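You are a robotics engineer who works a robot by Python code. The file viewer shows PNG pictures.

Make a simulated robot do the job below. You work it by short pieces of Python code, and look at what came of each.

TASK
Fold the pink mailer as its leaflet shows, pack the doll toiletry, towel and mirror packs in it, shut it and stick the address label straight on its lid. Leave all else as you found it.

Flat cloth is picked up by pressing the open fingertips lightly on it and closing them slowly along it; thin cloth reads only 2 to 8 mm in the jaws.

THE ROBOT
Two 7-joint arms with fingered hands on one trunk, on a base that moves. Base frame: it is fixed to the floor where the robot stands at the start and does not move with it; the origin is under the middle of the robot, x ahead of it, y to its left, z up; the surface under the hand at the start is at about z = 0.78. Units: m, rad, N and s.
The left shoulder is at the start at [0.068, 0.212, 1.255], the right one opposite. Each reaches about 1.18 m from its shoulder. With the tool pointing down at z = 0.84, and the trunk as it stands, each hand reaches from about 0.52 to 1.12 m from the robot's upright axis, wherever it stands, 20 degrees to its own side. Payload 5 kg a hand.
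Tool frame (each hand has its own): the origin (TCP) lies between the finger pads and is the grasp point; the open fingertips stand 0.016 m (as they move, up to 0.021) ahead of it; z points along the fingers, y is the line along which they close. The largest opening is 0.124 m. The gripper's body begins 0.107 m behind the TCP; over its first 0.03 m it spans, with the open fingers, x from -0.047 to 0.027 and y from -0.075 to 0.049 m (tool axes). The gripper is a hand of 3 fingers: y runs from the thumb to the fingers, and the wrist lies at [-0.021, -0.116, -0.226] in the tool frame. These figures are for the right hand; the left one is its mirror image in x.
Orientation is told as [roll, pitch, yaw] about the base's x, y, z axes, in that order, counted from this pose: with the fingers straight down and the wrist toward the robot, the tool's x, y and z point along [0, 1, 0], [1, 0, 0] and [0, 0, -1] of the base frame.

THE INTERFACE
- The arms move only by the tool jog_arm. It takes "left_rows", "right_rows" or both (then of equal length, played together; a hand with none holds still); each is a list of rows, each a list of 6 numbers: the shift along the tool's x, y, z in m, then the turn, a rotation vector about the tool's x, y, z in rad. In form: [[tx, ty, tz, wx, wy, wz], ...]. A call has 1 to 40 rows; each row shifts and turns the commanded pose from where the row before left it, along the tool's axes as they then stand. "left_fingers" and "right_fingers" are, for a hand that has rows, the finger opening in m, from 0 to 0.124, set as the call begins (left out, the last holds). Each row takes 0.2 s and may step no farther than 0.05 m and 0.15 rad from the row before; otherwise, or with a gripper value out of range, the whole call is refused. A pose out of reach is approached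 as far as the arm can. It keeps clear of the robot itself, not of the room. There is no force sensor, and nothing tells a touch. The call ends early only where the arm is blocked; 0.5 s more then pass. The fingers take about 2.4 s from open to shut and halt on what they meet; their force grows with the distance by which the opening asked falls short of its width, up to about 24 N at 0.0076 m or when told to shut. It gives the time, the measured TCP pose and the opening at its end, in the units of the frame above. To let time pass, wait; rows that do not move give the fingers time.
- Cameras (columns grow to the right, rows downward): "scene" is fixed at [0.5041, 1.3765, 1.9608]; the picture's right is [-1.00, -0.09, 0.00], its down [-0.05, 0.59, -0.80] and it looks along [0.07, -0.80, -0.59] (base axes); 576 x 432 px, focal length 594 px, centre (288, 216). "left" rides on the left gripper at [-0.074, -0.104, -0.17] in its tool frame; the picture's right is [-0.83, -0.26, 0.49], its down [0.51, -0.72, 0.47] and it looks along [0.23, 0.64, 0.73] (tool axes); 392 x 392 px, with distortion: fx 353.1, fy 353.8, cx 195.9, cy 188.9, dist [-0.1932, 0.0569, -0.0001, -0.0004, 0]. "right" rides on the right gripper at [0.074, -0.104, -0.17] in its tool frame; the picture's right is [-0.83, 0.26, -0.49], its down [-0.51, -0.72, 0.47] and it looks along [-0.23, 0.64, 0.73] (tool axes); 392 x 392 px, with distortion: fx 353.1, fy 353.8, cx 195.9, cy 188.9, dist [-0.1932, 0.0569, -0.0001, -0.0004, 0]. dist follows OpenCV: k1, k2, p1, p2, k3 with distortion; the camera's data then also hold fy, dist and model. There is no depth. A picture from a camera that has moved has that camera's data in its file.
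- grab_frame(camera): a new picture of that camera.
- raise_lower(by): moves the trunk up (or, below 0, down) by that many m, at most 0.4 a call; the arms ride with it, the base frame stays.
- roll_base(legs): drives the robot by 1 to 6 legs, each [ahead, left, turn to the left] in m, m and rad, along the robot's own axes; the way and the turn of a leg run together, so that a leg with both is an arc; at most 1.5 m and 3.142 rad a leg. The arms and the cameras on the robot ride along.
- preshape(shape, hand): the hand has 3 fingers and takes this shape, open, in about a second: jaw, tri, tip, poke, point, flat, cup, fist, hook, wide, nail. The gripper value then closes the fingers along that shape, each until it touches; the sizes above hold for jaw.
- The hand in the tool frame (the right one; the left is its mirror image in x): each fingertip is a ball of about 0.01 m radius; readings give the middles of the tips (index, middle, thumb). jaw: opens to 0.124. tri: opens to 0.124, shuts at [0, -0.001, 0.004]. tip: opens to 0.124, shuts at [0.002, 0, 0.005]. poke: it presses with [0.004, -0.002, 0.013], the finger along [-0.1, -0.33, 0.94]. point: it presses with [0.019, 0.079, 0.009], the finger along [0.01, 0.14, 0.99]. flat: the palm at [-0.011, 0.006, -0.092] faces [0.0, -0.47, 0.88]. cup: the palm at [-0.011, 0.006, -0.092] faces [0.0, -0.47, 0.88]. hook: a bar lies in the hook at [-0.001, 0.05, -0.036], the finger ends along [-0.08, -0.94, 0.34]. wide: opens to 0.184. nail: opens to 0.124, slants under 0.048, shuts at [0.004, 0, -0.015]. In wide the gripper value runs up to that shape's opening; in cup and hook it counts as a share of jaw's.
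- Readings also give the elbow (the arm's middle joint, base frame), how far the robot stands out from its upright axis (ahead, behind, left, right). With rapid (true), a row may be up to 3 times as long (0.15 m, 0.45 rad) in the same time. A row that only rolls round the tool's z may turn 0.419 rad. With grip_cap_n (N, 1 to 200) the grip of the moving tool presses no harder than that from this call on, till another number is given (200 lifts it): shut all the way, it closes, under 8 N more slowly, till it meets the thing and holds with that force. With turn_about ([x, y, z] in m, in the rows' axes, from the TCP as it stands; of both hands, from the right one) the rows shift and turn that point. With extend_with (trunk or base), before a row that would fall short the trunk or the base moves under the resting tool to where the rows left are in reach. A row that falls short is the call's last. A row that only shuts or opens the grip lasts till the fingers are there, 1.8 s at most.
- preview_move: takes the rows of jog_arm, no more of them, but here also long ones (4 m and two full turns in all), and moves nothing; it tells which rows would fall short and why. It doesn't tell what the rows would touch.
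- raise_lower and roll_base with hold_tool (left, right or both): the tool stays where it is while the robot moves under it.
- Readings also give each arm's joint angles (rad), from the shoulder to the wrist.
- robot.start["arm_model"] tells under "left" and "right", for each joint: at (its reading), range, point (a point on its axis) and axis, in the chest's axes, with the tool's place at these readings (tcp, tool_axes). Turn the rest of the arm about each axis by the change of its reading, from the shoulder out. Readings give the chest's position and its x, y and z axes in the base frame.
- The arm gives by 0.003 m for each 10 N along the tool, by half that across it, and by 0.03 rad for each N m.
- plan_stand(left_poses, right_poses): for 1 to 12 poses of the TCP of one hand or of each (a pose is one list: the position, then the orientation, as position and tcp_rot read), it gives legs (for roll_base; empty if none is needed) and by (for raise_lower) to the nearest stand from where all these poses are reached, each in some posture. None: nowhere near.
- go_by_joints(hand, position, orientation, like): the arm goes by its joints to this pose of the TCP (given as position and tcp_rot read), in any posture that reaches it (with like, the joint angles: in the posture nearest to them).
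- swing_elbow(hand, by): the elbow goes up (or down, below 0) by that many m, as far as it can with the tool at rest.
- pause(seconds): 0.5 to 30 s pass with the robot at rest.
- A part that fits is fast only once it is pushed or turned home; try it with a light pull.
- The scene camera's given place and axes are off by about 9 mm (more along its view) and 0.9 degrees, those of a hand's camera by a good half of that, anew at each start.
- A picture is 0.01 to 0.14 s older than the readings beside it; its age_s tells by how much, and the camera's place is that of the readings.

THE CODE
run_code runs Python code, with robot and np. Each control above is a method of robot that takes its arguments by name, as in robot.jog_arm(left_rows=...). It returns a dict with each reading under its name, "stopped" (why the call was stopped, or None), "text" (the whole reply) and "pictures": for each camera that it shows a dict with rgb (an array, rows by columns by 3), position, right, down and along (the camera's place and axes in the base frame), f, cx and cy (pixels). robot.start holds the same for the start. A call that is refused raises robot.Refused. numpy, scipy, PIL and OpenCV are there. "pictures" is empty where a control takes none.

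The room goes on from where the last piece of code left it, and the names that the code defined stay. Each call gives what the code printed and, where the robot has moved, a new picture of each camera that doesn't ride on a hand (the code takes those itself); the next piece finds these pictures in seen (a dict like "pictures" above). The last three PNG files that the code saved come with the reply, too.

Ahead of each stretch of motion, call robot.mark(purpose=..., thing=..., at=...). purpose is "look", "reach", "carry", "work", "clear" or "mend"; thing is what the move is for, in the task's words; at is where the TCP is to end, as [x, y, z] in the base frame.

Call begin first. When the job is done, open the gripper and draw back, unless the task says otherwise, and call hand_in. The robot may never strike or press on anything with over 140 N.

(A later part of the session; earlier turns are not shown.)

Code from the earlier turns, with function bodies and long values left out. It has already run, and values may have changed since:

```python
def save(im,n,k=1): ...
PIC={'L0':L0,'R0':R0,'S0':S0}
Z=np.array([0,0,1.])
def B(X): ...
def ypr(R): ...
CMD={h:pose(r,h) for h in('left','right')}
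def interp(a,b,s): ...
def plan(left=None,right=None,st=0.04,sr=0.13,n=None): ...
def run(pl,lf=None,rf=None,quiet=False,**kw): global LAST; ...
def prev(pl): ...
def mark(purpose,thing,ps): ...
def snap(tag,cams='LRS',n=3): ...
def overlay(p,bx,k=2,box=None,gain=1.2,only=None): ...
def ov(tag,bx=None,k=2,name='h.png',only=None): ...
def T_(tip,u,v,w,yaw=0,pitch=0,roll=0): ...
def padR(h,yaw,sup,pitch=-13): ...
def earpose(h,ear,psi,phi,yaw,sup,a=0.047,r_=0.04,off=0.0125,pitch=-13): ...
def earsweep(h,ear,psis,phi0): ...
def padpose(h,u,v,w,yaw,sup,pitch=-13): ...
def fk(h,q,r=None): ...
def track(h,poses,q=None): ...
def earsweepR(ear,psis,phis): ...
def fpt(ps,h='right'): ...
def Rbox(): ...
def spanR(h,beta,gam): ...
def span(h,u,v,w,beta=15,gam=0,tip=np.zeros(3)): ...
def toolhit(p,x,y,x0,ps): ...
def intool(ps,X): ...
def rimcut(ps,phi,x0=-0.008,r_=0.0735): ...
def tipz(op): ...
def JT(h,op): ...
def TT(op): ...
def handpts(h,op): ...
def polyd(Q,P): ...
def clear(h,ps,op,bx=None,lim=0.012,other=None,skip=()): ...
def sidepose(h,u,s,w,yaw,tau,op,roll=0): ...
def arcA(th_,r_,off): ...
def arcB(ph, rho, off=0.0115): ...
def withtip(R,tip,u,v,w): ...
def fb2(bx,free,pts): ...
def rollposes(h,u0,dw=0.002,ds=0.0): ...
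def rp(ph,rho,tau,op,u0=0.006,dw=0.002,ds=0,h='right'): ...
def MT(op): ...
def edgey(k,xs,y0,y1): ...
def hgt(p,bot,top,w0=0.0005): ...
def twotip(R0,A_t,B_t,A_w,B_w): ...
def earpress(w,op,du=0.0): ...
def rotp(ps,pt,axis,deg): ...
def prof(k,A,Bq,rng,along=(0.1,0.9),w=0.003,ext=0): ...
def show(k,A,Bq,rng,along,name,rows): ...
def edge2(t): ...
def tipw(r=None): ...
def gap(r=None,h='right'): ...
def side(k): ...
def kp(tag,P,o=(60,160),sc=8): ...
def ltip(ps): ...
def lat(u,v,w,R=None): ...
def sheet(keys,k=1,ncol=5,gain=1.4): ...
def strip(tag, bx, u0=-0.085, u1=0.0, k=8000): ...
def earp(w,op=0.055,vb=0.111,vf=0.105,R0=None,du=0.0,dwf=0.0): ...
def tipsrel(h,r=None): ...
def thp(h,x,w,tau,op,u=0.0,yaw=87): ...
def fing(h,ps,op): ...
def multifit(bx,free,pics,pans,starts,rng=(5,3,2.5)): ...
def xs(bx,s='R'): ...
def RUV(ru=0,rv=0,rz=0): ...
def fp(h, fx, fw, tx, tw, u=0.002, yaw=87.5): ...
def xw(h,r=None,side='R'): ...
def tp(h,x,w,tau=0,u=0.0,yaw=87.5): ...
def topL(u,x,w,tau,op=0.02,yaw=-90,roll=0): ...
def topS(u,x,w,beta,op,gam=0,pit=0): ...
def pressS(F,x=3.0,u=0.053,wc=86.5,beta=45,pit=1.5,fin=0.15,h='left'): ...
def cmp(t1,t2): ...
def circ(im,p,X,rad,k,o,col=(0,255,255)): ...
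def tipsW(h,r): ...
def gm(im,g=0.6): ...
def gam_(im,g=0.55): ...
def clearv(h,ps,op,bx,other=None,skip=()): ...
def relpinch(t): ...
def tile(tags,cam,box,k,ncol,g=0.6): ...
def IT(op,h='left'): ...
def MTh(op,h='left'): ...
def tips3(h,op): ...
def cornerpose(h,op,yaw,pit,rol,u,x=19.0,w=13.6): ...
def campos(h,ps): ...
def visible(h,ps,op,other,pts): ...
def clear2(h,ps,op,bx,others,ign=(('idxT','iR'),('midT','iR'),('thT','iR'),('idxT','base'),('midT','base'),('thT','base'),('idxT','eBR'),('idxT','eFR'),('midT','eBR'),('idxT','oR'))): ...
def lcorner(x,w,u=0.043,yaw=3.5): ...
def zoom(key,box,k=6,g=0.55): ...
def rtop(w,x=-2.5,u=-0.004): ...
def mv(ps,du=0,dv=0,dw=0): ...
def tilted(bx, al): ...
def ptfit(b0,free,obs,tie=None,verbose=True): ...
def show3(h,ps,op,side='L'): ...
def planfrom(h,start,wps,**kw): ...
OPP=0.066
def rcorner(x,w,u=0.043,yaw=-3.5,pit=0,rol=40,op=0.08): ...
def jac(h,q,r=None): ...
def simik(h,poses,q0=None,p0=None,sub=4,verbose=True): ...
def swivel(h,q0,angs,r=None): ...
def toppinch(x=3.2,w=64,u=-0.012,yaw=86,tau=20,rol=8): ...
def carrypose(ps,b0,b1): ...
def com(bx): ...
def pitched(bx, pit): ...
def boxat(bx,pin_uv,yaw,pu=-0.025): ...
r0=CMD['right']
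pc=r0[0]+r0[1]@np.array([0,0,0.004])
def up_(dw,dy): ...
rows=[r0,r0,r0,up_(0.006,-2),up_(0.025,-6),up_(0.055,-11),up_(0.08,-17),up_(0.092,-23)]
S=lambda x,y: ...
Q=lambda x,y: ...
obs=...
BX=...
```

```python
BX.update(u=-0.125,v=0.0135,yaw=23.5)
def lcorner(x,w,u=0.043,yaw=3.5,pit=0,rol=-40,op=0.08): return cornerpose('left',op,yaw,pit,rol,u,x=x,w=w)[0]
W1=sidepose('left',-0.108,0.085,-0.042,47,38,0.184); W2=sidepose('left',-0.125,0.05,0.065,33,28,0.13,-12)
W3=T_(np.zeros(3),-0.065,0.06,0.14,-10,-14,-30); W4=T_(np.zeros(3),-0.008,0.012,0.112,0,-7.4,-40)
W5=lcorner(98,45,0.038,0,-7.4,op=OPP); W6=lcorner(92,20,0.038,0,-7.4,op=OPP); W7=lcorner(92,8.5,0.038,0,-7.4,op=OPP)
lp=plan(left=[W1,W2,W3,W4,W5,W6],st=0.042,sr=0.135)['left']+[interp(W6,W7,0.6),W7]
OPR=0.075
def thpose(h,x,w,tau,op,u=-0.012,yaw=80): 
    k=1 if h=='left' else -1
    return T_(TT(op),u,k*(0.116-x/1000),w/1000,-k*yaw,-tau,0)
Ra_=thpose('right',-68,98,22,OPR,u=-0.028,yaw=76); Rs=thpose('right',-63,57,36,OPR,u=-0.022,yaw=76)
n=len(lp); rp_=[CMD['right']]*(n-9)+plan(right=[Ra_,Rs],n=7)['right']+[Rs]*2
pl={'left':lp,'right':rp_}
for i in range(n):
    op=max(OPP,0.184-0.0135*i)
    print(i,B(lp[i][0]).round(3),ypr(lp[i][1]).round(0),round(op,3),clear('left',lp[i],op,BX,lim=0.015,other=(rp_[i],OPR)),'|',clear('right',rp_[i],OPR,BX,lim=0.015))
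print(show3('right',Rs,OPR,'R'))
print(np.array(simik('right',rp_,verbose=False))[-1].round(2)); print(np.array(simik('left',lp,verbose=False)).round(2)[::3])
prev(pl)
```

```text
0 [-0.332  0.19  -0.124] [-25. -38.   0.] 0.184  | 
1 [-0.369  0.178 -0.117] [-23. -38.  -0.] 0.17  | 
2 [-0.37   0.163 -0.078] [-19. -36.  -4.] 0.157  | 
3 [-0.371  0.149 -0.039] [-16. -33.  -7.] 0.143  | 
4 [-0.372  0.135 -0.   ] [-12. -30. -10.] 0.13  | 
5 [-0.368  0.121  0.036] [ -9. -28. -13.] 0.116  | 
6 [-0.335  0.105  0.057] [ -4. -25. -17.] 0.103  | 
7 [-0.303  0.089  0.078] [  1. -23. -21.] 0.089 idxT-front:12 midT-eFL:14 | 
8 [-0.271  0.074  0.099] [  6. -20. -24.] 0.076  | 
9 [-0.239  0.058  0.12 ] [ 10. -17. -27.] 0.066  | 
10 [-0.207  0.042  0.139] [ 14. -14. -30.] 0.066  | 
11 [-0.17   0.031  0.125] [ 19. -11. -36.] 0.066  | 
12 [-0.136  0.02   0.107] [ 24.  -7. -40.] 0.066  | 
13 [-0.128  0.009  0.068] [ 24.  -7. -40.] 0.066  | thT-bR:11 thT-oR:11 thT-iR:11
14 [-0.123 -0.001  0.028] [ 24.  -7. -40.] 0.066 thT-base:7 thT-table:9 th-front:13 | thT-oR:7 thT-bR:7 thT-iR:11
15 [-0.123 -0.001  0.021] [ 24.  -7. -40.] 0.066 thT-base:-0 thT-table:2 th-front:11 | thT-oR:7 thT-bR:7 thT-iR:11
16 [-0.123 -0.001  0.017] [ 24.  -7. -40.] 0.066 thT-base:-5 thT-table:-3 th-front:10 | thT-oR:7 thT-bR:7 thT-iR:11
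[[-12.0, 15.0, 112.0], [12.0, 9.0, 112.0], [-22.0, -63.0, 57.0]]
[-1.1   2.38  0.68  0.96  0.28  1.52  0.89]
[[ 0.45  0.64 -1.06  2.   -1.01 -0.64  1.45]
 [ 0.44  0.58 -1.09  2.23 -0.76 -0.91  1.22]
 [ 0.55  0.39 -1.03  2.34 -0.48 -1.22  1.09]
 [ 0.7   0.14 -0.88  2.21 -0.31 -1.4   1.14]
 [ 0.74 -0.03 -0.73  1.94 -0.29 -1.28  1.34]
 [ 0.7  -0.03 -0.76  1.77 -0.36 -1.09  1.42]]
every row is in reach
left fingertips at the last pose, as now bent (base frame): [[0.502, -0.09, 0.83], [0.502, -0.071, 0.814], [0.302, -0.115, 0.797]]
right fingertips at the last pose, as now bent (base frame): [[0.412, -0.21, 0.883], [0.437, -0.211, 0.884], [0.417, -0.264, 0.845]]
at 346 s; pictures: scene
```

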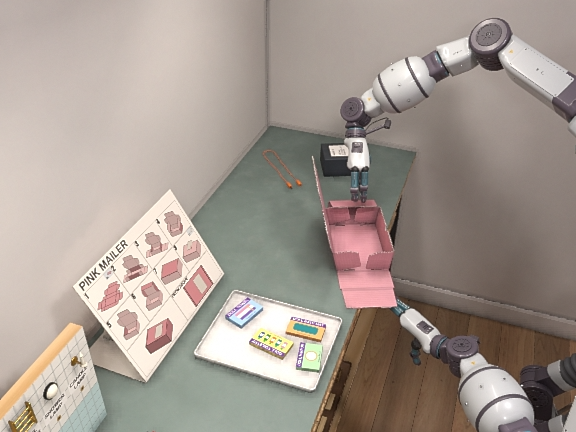

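```python
W2=sidepose('left',-0.135,0.05,0.10,30,26,0.13,-14); W3=T_(np.zeros(3),-0.075,0.06,0.15,-10,-14,-30)
lp=plan(left=[W1,W2,W3,W4,W5],st=0.04,sr=0.135)['left']+[W6,interp(W6,W7,0.6),W7]
Ra_=thpose('right',-68,98,22,OPR,u=-0.031,yaw=72); Rs=thpose('right',-63,57,35,OPR,u=-0.026,yaw=70)
n=len(lp); rp_=[CMD['right']]*(n-9)+plan(right=[Ra_,Rs],n=7)['right']+[Rs]*2
pl={'left':lp,'right':rp_}
for i in range(n):
    op=max(OPP,0.184-0.0155*i); op2=max(OPP,0.184-0.009*i)
    print(i,clear('left',lp[i],op,BX,lim=0.02,other=(rp_[i],OPR)),'|',clear('left',lp[i],op2,BX,lim=0.02),'|',clear('right',rp_[i],OPR,BX,lim=0.015))
print(show3('right',Rs,OPR,'R')); print(np.array(simik('right',rp_,verbose=False))[-1].round(2))
r=prev(pl)
```

```text
0 mid-iL:18 | mid-iL:18 | 
1  |  | 
2  |  | 
3  | midT-oL:20 | 
4  |  | 
5  |  | 
6  |  | 
7  |  | 
8  |  | 
9  |  | 
10  |  | 
11  |  | 
12  |  | 
13  |  | 
14  |  | 
15 th-front:17 | th-front:17 | thT-bR:11 thT-oR:11 thT-iR:11
16 thT-base:7 thT-table:9 th-front:13 | thT-base:7 thT-table:9 th-front:13 | thT-oR:7 thT-bR:7 thT-iR:11
17 thT-base:-0 thT-table:2 th-front:11 | thT-base:-0 thT-table:2 th-front:11 | thT-oR:7 thT-bR:7 thT-iR:11
18 thT-base:-5 thT-table:-3 th-front:10 | thT-base:-5 thT-table:-3 th-front:10 | thT-oR:7 thT-bR:7 thT-iR:11
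[[-8.0, 14.0, 111.0], [16.0, 5.0, 111.0], [-26.0, -63.0, 57.0]]
[-1.08  2.31  0.72  1.06  0.26  1.38  0.92]
every row is in reach
left fingertips at the last pose, as now bent (base frame): [[0.503, -0.09, 0.83], [0.503, -0.071, 0.814], [0.303, -0.115, 0.797]]
right fingertips at the last pose, as now bent (base frame): [[0.415, -0.209, 0.882], [0.44, -0.214, 0.882], [0.414, -0.265, 0.845]]
at 346 s; pictures: scene
```

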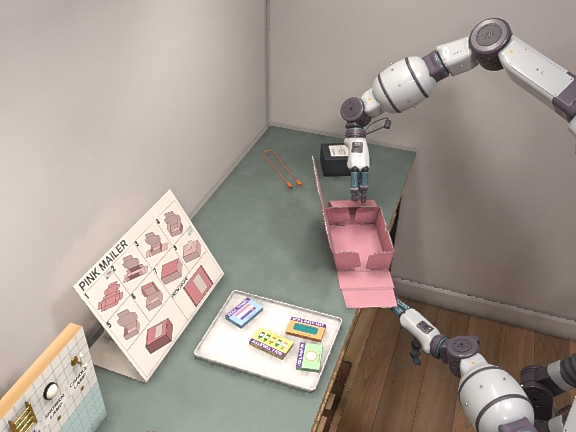

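```python
mark('mend','right side wall, sprung open',Rs)
run(pl,lf=OPP,rf=OPR)
snap('145'); print(xw('left'),xw('right'))
save(overlay(PIC['S145'],BX,5,(290,130,420,330)),'s.png'); ov('145',BX)
```

```text
t 351.2 stopped None
left [-0.124   0.      0.0237] [ 23.8  -7.1 -40.6] err mm [-0.8  1.2  6.9] deg 0.7 open 0.0656 elbow [-0.58  0.43  0.04] q [0.789, 0.058, -0.864, 1.773, -0.312, -1.133, 1.564]
   tips [[-0.0817, 0.0081, 0.0308], [-0.088, 0.0261, 0.0143], [-0.1616, -0.0205, 0.0169]]
right [-0.0803 -0.121   0.087 ] [ 93.4 -35.   -0.3] err mm [-0.5  2.8 -0.4] deg 0.3 open 0.075 elbow [-0.41 -0.34  0.46] q [-1.101, 2.299, 0.761, 1.056, 0.23, 1.377, 0.935]
   tips [[-0.0905, -0.0801, 0.109], [-0.0669, -0.0789, 0.11], [-0.0783, -0.1577, 0.0564]]
EXTRA ["left joints allow a turn about the tool's z of: [6.283, -1.92]", "right joints allow a turn about the tool's z of: [2.269, -4.363]"]
[[37.6, 93.8, 30.8], [39.0, 112.8, 14.3], [-47.2, 99.4, 16.9]] [[-5.7, 16.4, 109.0], [16.4, 8.1, 110.0], [-25.4, -59.7, 56.4]]
at 351 s; pictures: scene, s.png, h.png
```

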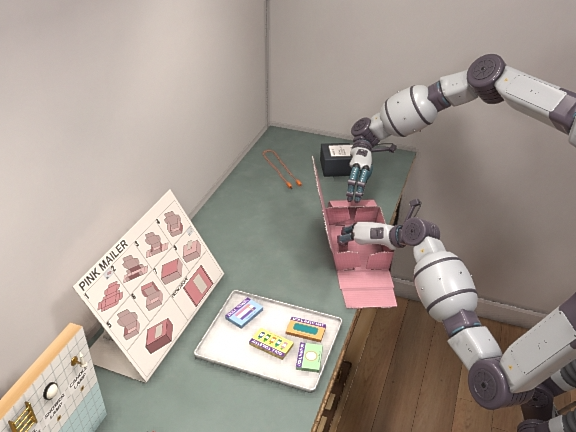

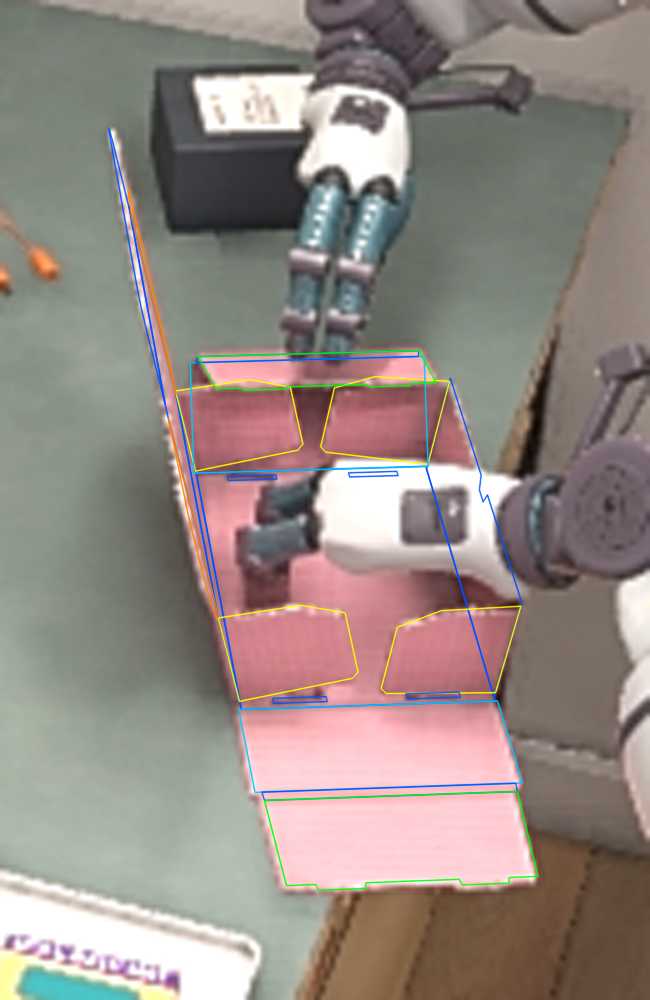

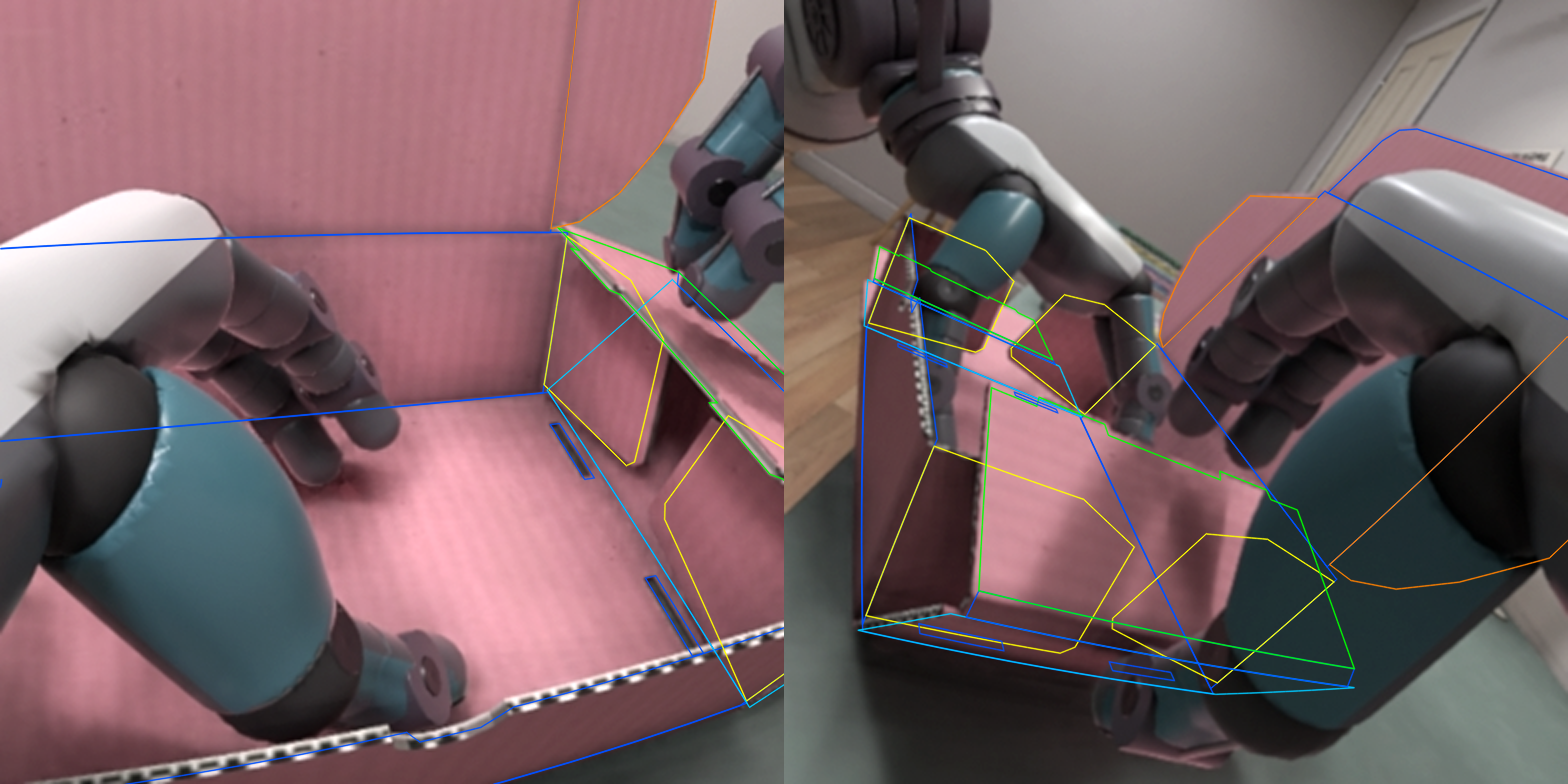

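```python
way=[(-56,57,35,71,-0.025),(-47,59,34,73,-0.024),(-37,62,32,75,-0.022),(-27,64,30,78,-0.020),(-19,65,28,80,-0.018),(-14.5,65,27,82,-0.017)]
rows=[thpose('right',x,w,t,OPR,u=u,yaw=y) for x,w,t,y,u in way]
print(np.array(simik('right',rows,verbose=False))[-1].round(2))
pl={'right':rows,'left':[CMD['left']]*len(rows)}
mark('work','right outer side wall',rows[-1])
run(pl)
snap('146'); print(xw('left'),xw('right'))
BX.update(oR=89,bR=55,iR=45,back=80)
ov('146',BX,only=['base','oR','iR','eBR','eFR','back','front']); save(zoom('S146',(305,150,405,320),6,0.8),'s.png')
```

```text
[-1.06  2.34  0.81  1.15 -0.01  1.34  1.  ]
t 352.9 stopped None
right [-0.1023 -0.0725  0.0909] [105.4 -26.8  -0.1] err mm [-2.7  0.8  1. ] deg 0.2 open 0.0771 elbow [-0.39 -0.31  0.5 ] q [-0.995, 2.375, 0.686, 1.166, 0.08, 1.337, 0.942]
   tips [[-0.1215, -0.032, 0.1068], [-0.0987, -0.0258, 0.1077], [-0.0914, -0.1134, 0.0653]]
left [-0.1246 -0.0008  0.0258] [ 23.9  -6.8 -40.7] err mm [-1.4  0.4  9. ] deg 1.0 open 0.0662 elbow [-0.58  0.42  0.04] q [0.791, 0.054, -0.86, 1.773, -0.307, -1.136, 1.566]
   tips [[-0.0823, 0.0074, 0.0327], [-0.0868, 0.0253, 0.0166], [-0.1621, -0.0211, 0.0188]]
EXTRA ["left joints allow a turn about the tool's z of: [6.283, -1.92]", "right joints allow a turn about the tool's z of: [4.712, -4.363]"]
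[[36.7, 93.4, 32.7], [39.7, 111.6, 16.6], [-47.9, 99.0, 18.8]] [[-14.9, 72.9, 106.8], [8.4, 69.5, 107.7], [-19.8, -13.8, 65.3]]
at 353 s; pictures: scene, h.png, s.png
```

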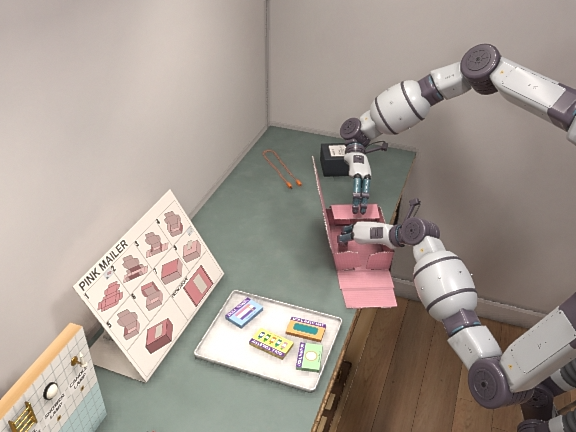

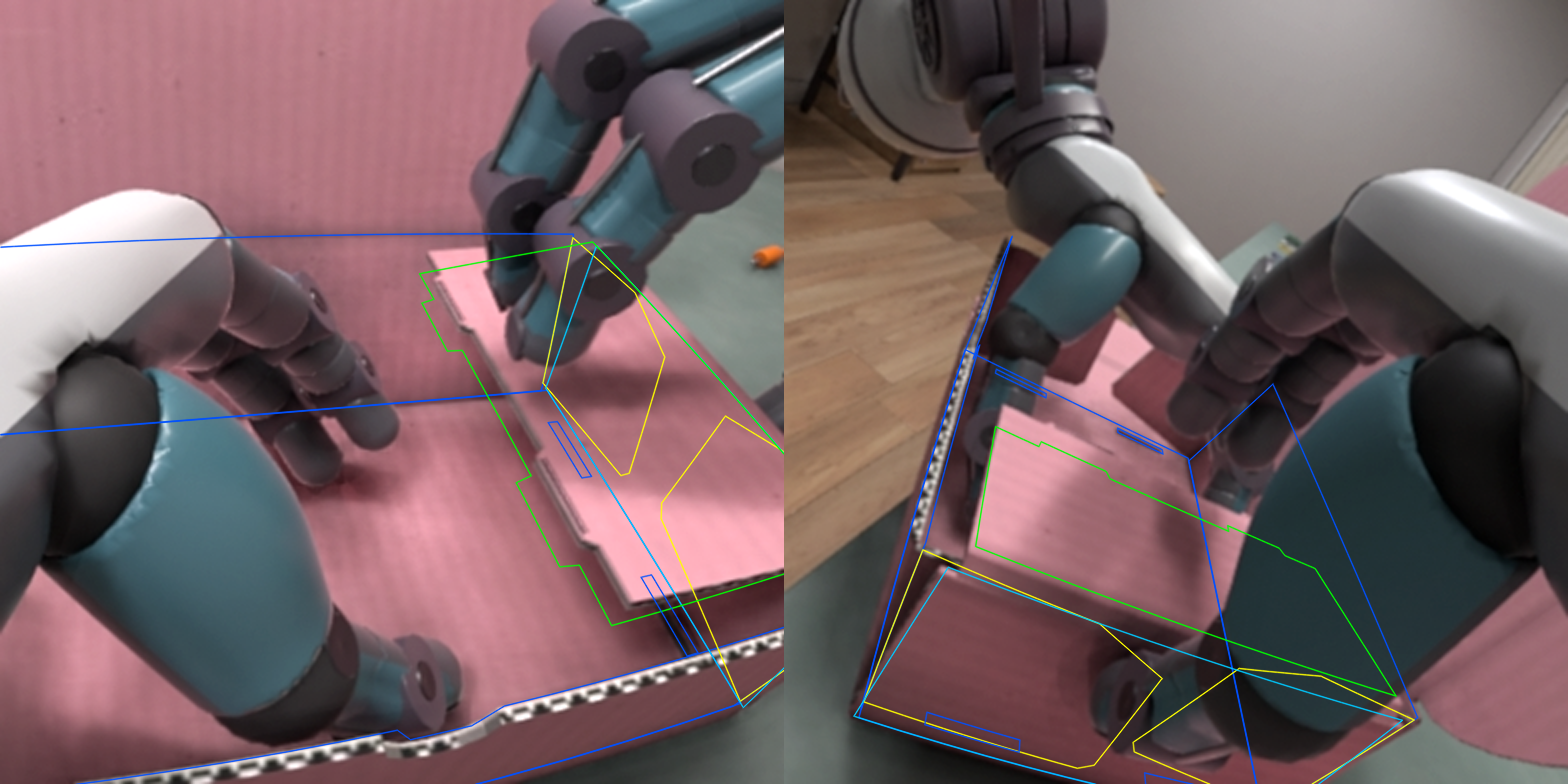

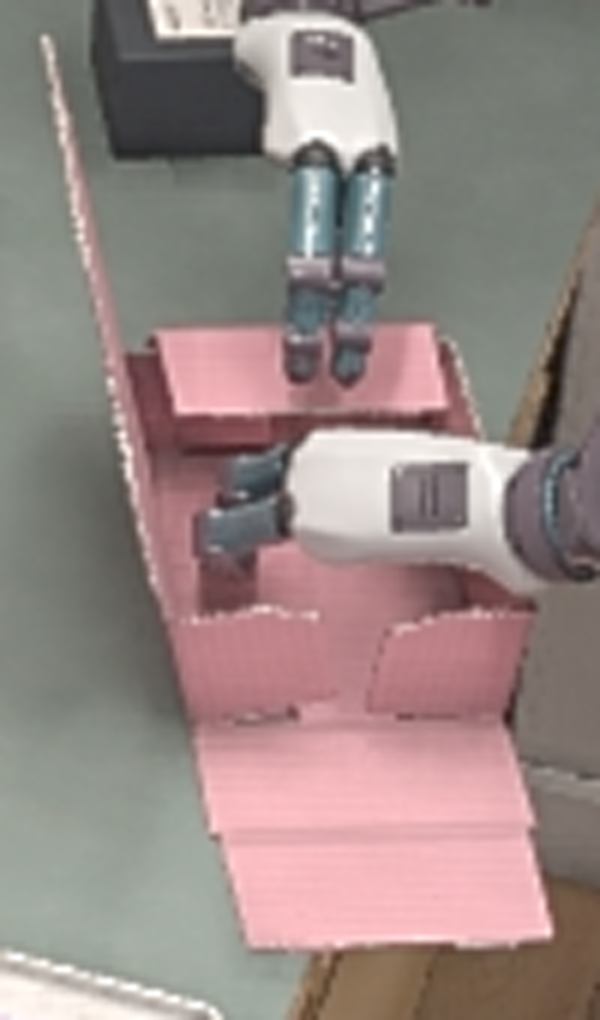

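```python
snap('147','S',n=10)
bx=dict(BX,oR=89,bR=35,iR=55,back=76)
ims=[overlay(PIC['S147'],None,12,(322,198,388,240))]
for e in(92,105,118): ims.append(overlay(PIC['S147'],dict(bx,eBR=e),12,(322,198,388,240),only=['eBR','iR']))
save(np.vstack([np.hstack(ims[:2]),np.hstack(ims[2:])]),'s.png')
```

```text
at 353 s; pictures: s.png
```

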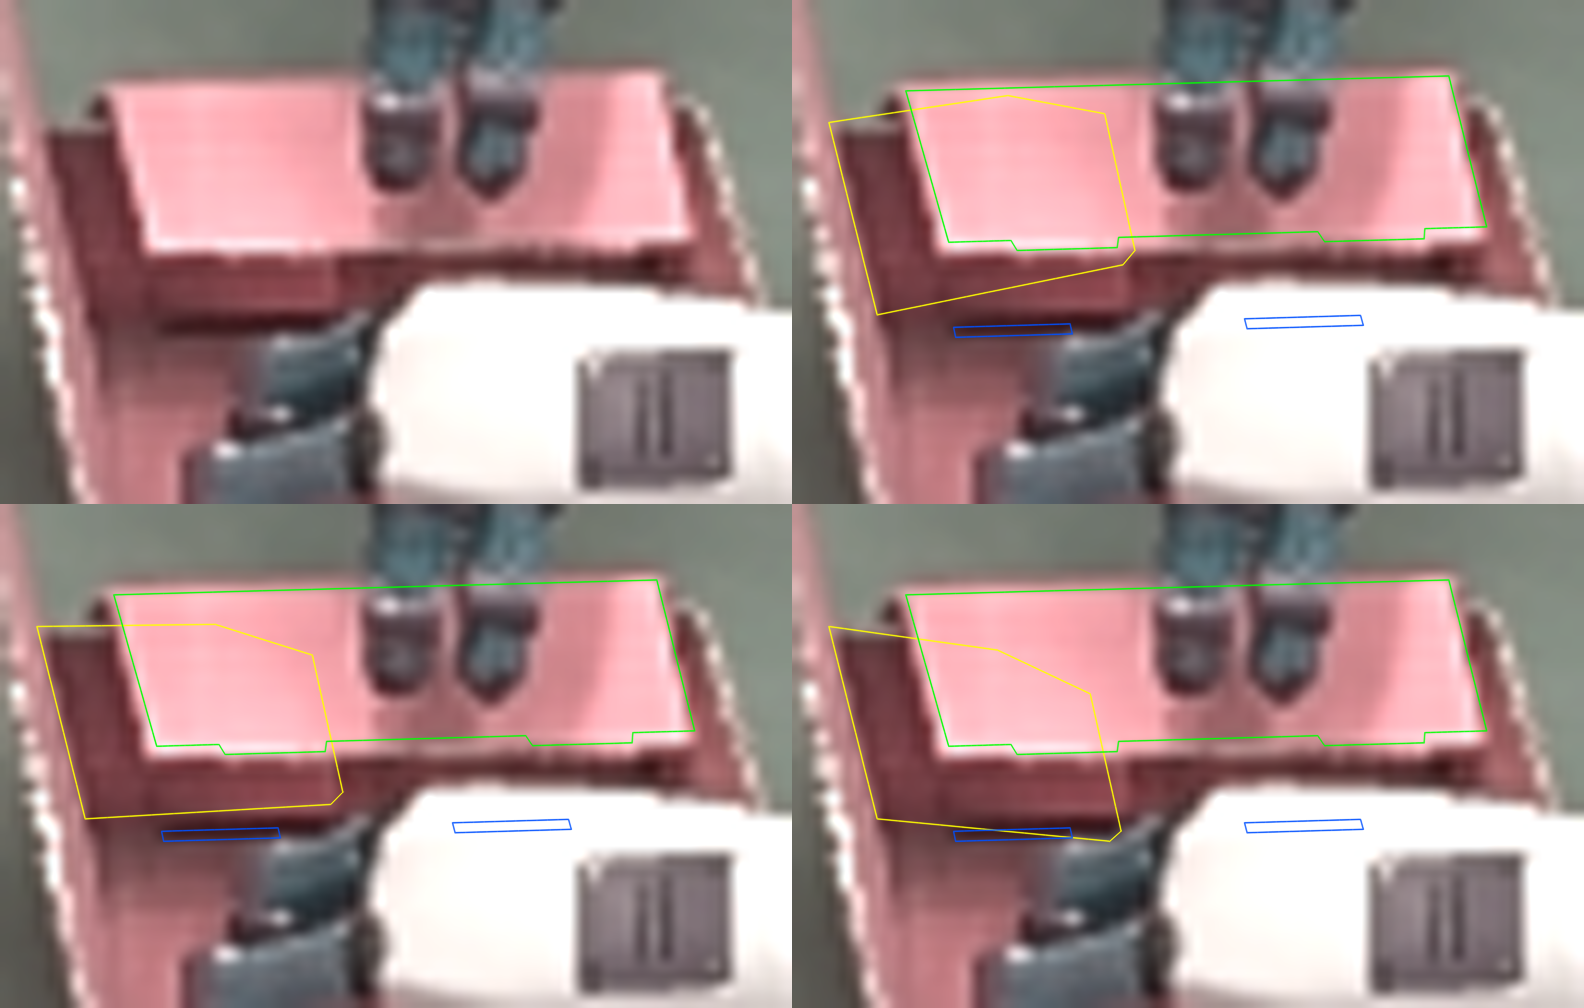

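```python
rows=[thpose('right',-15,65,27,0.065,u=-0.017,yaw=83),thpose('right',-15.5,65,27,0.055,u=-0.017,yaw=84),thpose('right',-16,64,26.5,0.046,u=-0.017,yaw=85),thpose('right',-16,63,25,0.045,u=-0.017,yaw=86),
      thpose('right',-16,60,19,0.045,u=-0.017,yaw=87),thpose('right',-16.5,56,13.5,0.045,u=-0.017,yaw=87),thpose('right',-17,52,9,0.045,u=-0.017,yaw=87)]
for ps in rows[2:]: print(show3('right',ps,0.045,'R'))
pl={'right':rows,'left':[CMD['left']]*len(rows)}
mark('work','right inner side wall, rolled over',rows[-1])
run(pl,rf=0.045,grip_cap_n=14)
snap('148'); print(xw('left'),xw('right'),gap())
BX.update(oR=89,bR=60,iR=72,back=84)
ov('148',BX,only=['base','oR','iR','eBR','eFR','back','front']); save(zoom('S148',(305,150,405,320),6,0.8),'s.png')
```

```text
[[-21.0, 44.0, 92.0], [4.0, 42.0, 92.0], [-17.0, -16.0, 64.0]]
[[-22.0, 44.0, 90.0], [3.0, 42.0, 90.0], [-17.0, -16.0, 63.0]]
[[-23.0, 46.0, 80.0], [2.0, 45.0, 80.0], [-17.0, -16.0, 60.0]]
[[-23.0, 48.0, 70.0], [2.0, 46.0, 70.0], [-17.0, -16.0, 56.0]]
[[-23.0, 48.0, 61.0], [2.0, 47.0, 61.0], [-17.0, -17.0, 52.0]]
t 355.0 stopped None
right [-0.0992 -0.0848  0.0626] [110.5  -9.1  -0.1] err mm [-0.4  0.4  2. ] deg 0.1 open 0.0334 elbow [-0.37 -0.29  0.54] q [-0.888, 2.447, 0.56, 1.258, -0.105, 1.148, 0.974]
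   tips [[-0.1152, -0.0661, 0.0628], [-0.0928, -0.0559, 0.0628], [-0.0919, -0.1095, 0.0556]]
left [-0.1243 -0.001   0.0263] [ 24.   -6.8 -40.9] err mm [-1.2  0.2  9.5] deg 1.1 open 0.0665 elbow [-0.58  0.42  0.03] q [0.791, 0.054, -0.86, 1.773, -0.307, -1.136, 1.567]
   tips [[-0.082, 0.0073, 0.0331], [-0.0881, 0.0254, 0.0168], [-0.1626, -0.0205, 0.0183]]
EXTRA ["left joints allow a turn about the tool's z of: [6.283, -1.92]", "right joints allow a turn about the tool's z of: [4.363, -5.934]"]
[[36.9, 93.2, 33.1], [38.6, 112.2, 16.8], [-48.1, 99.8, 18.3]] [[-22.7, 39.1, 62.8], [1.8, 39.5, 62.8], [-18.7, -10.0, 55.6]] 0.0283
at 355 s; pictures: scene, h.png, s.png
```

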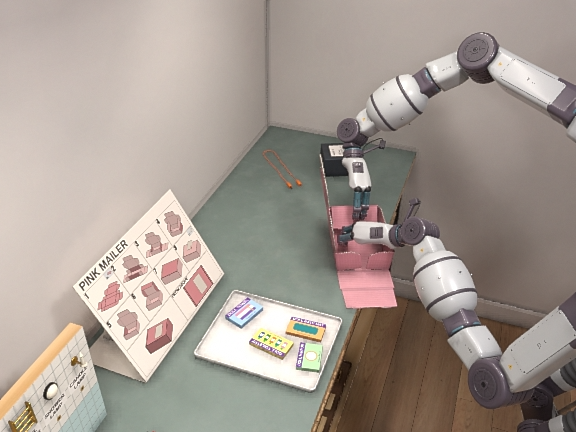

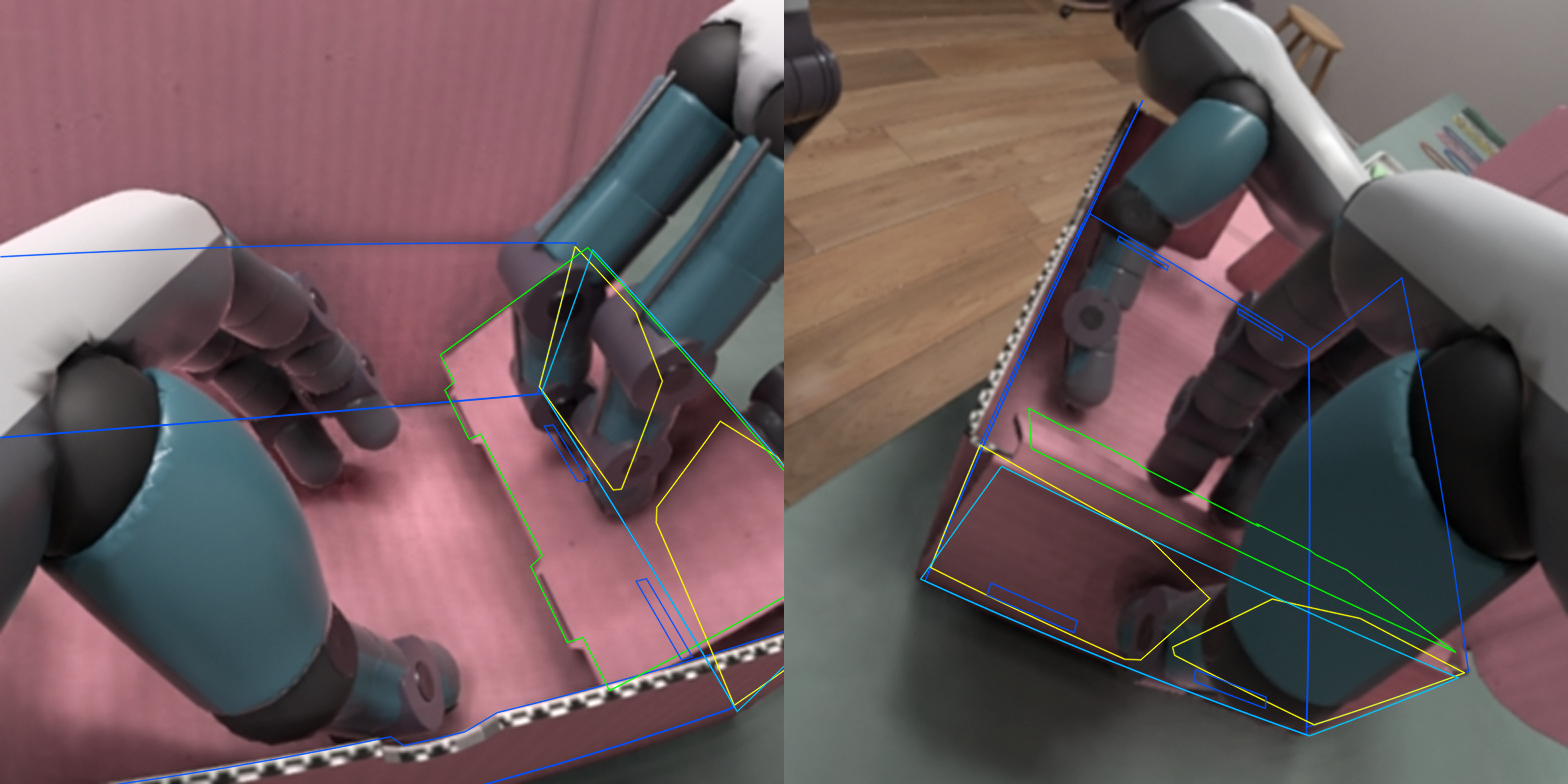

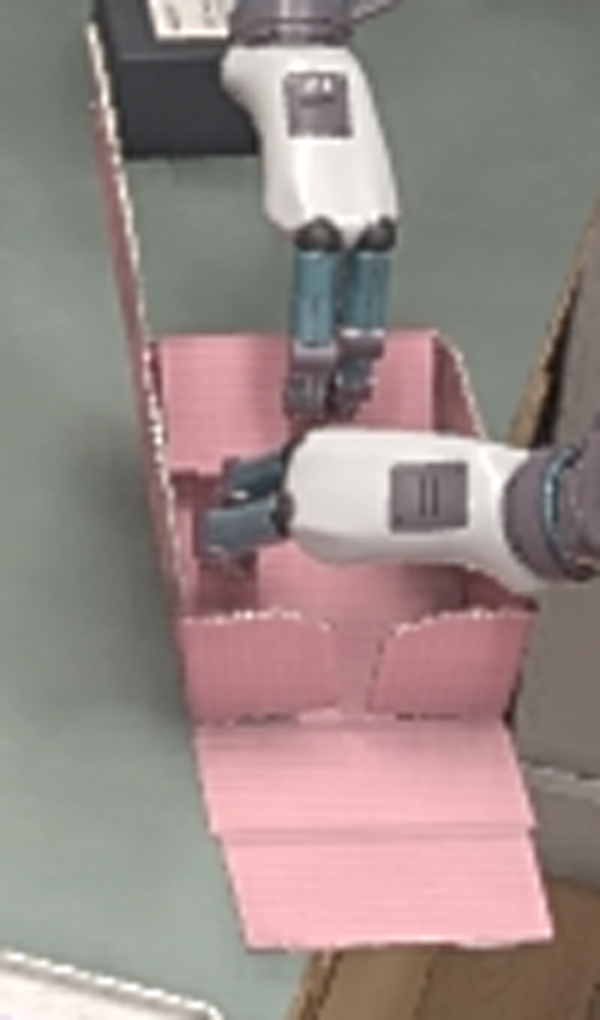

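```python
rows=[tp('right',x,w,t,-0.015,88) for x,w,t in((14,53,7),(12.5,47,5),(10.5,42,3),(8.5,38,1.5),(6.5,36,0.5),(5,35,0),(4.5,34.5,0))]
pl={'right':rows,'left':[CMD['left']]*len(rows)}
mark('work','right inner side wall, rolled over',rows[-1])
run(pl,rf=0.011,grip_cap_n=200)
snap('149'); print(xw('left'),xw('right'),gap())
BX.update(oR=90,bR=66,iR=110,back=84)
ov('149',BX,only=['base','oR','iR','back','front'])
```

```text
t 357.3 stopped None
right [-0.0976 -0.0885  0.0547] [111.7  -0.6  -0.6] err mm [-3.3  6.3 16.2] deg 0.9 open 0.0246 elbow [-0.37 -0.28  0.55] q [-0.855, 2.456, 0.56, 1.316, -0.251, 1.044, 1.058]
   tips [[-0.1117, -0.0757, 0.0506], [-0.0907, -0.0653, 0.0512], [-0.0918, -0.1074, 0.0524]]
left [-0.1257  0.0009  0.0246] [ 24.3  -7.  -41. ] err mm [-2.6  2.1  7.8] deg 1.2 open 0.0663 elbow [-0.58  0.43  0.04] q [0.798, 0.058, -0.869, 1.772, -0.312, -1.138, 1.581]
   tips [[-0.0835, 0.0094, 0.0317], [-0.0896, 0.0275, 0.0153], [-0.1641, -0.0187, 0.0168]]
EXTRA ["left joints allow a turn about the tool's z of: [6.283, -1.92]", "right joints allow a turn about the tool's z of: [4.014, -5.76]"]
[[36.4, 95.7, 31.7], [38.0, 114.7, 15.3], [-48.7, 102.1, 16.8]] [[-23.4, 28.9, 50.6], [0.1, 30.0, 51.2], [-17.8, -8.1, 52.4]] 0.0158
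at 357 s; pictures: scene, h.png
```

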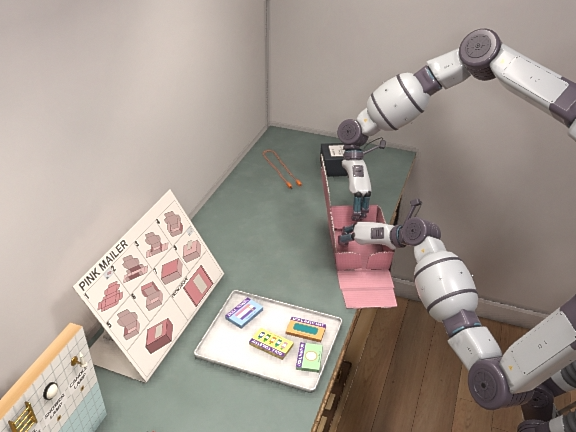

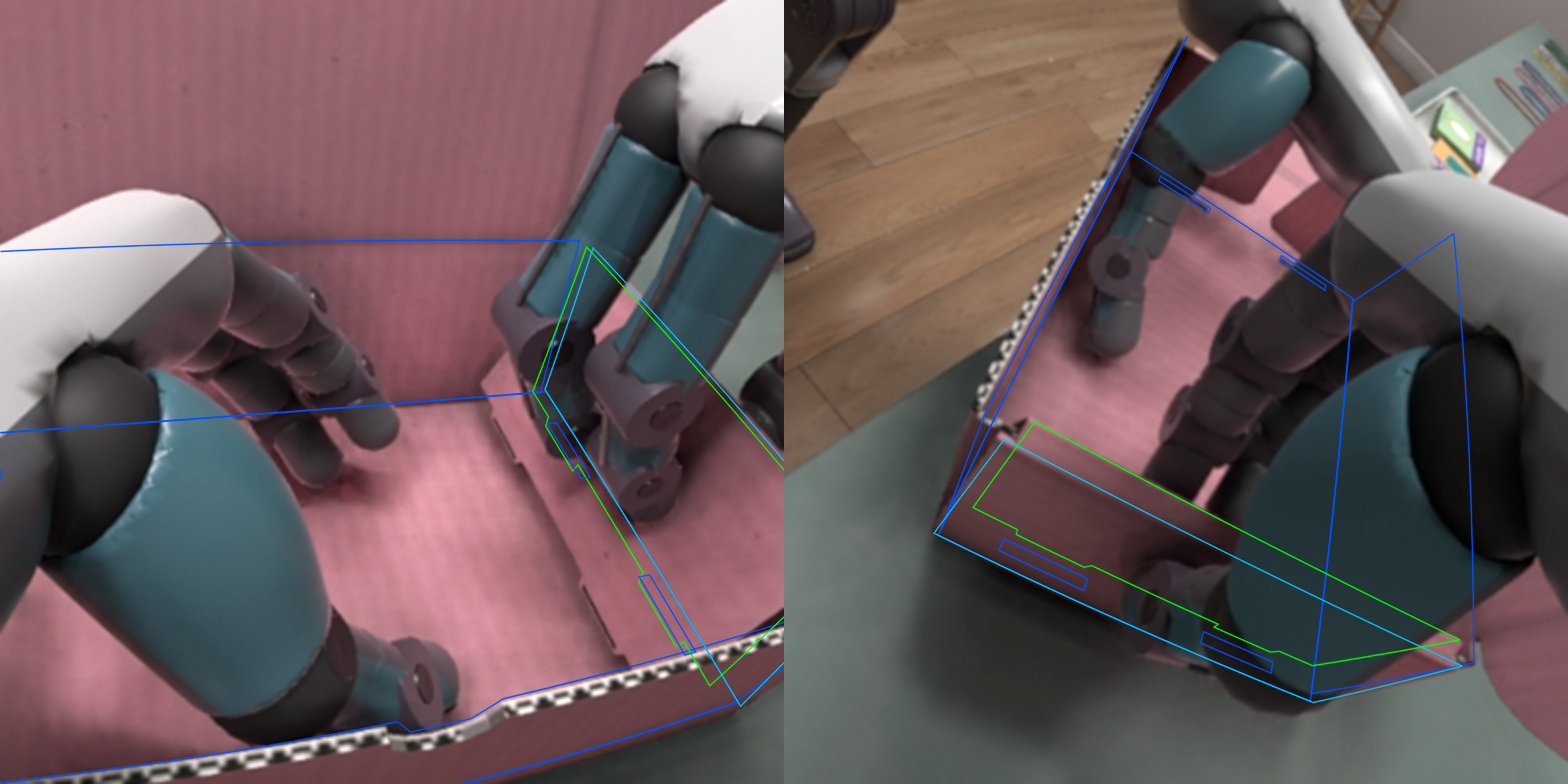

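```python
rows=[tp('right',x,w,0,-0.015,88) for x,w in((7,42),(8,48),(7,49),(5.5,49),(4,48.5),(3,48))]
pl={'right':rows,'left':[CMD['left']]*len(rows)}
mark('work','right inner side wall, rolled over',rows[-1])
run(pl,rf=0,grip_cap_n=16)
snap('150'); print(xw('left'),xw('right'),gap())
ov('150',BX,only=['base','oR','iR','back','front'])
```

```text
t 358.9 stopped None
right [-0.096  -0.0912  0.0575] [111.4  -0.5  -0.2] err mm [-2.3  4.9  5.5] deg 0.5 open 0.0239 elbow [-0.37 -0.28  0.55] q [-0.843, 2.457, 0.552, 1.323, -0.253, 1.044, 1.066]
   tips [[-0.1111, -0.0778, 0.0528], [-0.0894, -0.0667, 0.0546], [-0.0902, -0.1102, 0.0552]]
left [-0.1255  0.0007  0.0234] [ 24.2  -6.8 -40.7] err mm [-2.3  1.9  6.6] deg 1.1 open 0.0666 elbow [-0.57  0.43  0.03] q [0.799, 0.059, -0.869, 1.775, -0.307, -1.141, 1.576]
   tips [[-0.0832, 0.0091, 0.0303], [-0.0893, 0.0272, 0.014], [-0.1643, -0.0207, 0.0166]]
EXTRA ["left joints allow a turn about the tool's z of: [6.283, -1.92]", "right joints allow a turn about the tool's z of: [4.014, -5.76]"]
[[36.5, 95.3, 30.3], [38.2, 114.3, 14.0], [-49.7, 100.4, 16.6]] [[-23.7, 26.7, 52.8], [0.7, 28.2, 54.6], [-17.5, -11.3, 55.2]] 0.0168
at 359 s; pictures: scene, h.png
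```

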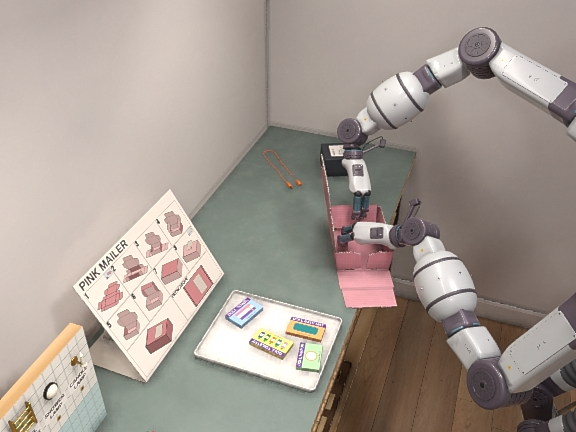

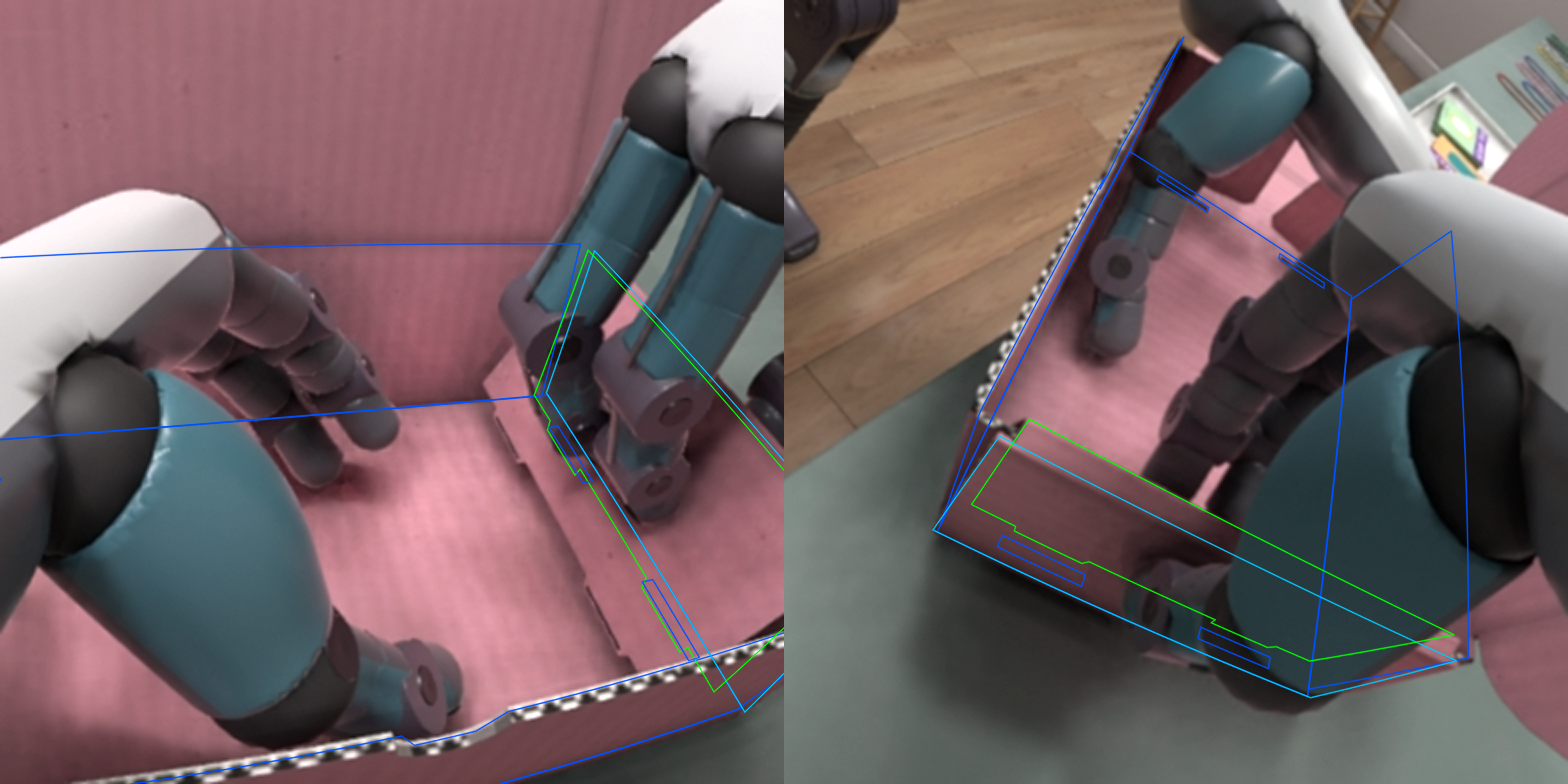

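```python
snap('151',n=6)
save(np.hstack([zoom('L151',(225,120,392,360),4.5,0.55),zoom('R151',(70,170,237,410),4.5,0.55)[:1080] if False else np.vstack([zoom('R151',(70,152,237,392),4.5,0.55)])]),'a.png')
save(zoom('S151',(322,195,388,245),14,0.8),'s.png')
```

```text
at 359 s; pictures: a.png, s.png
```

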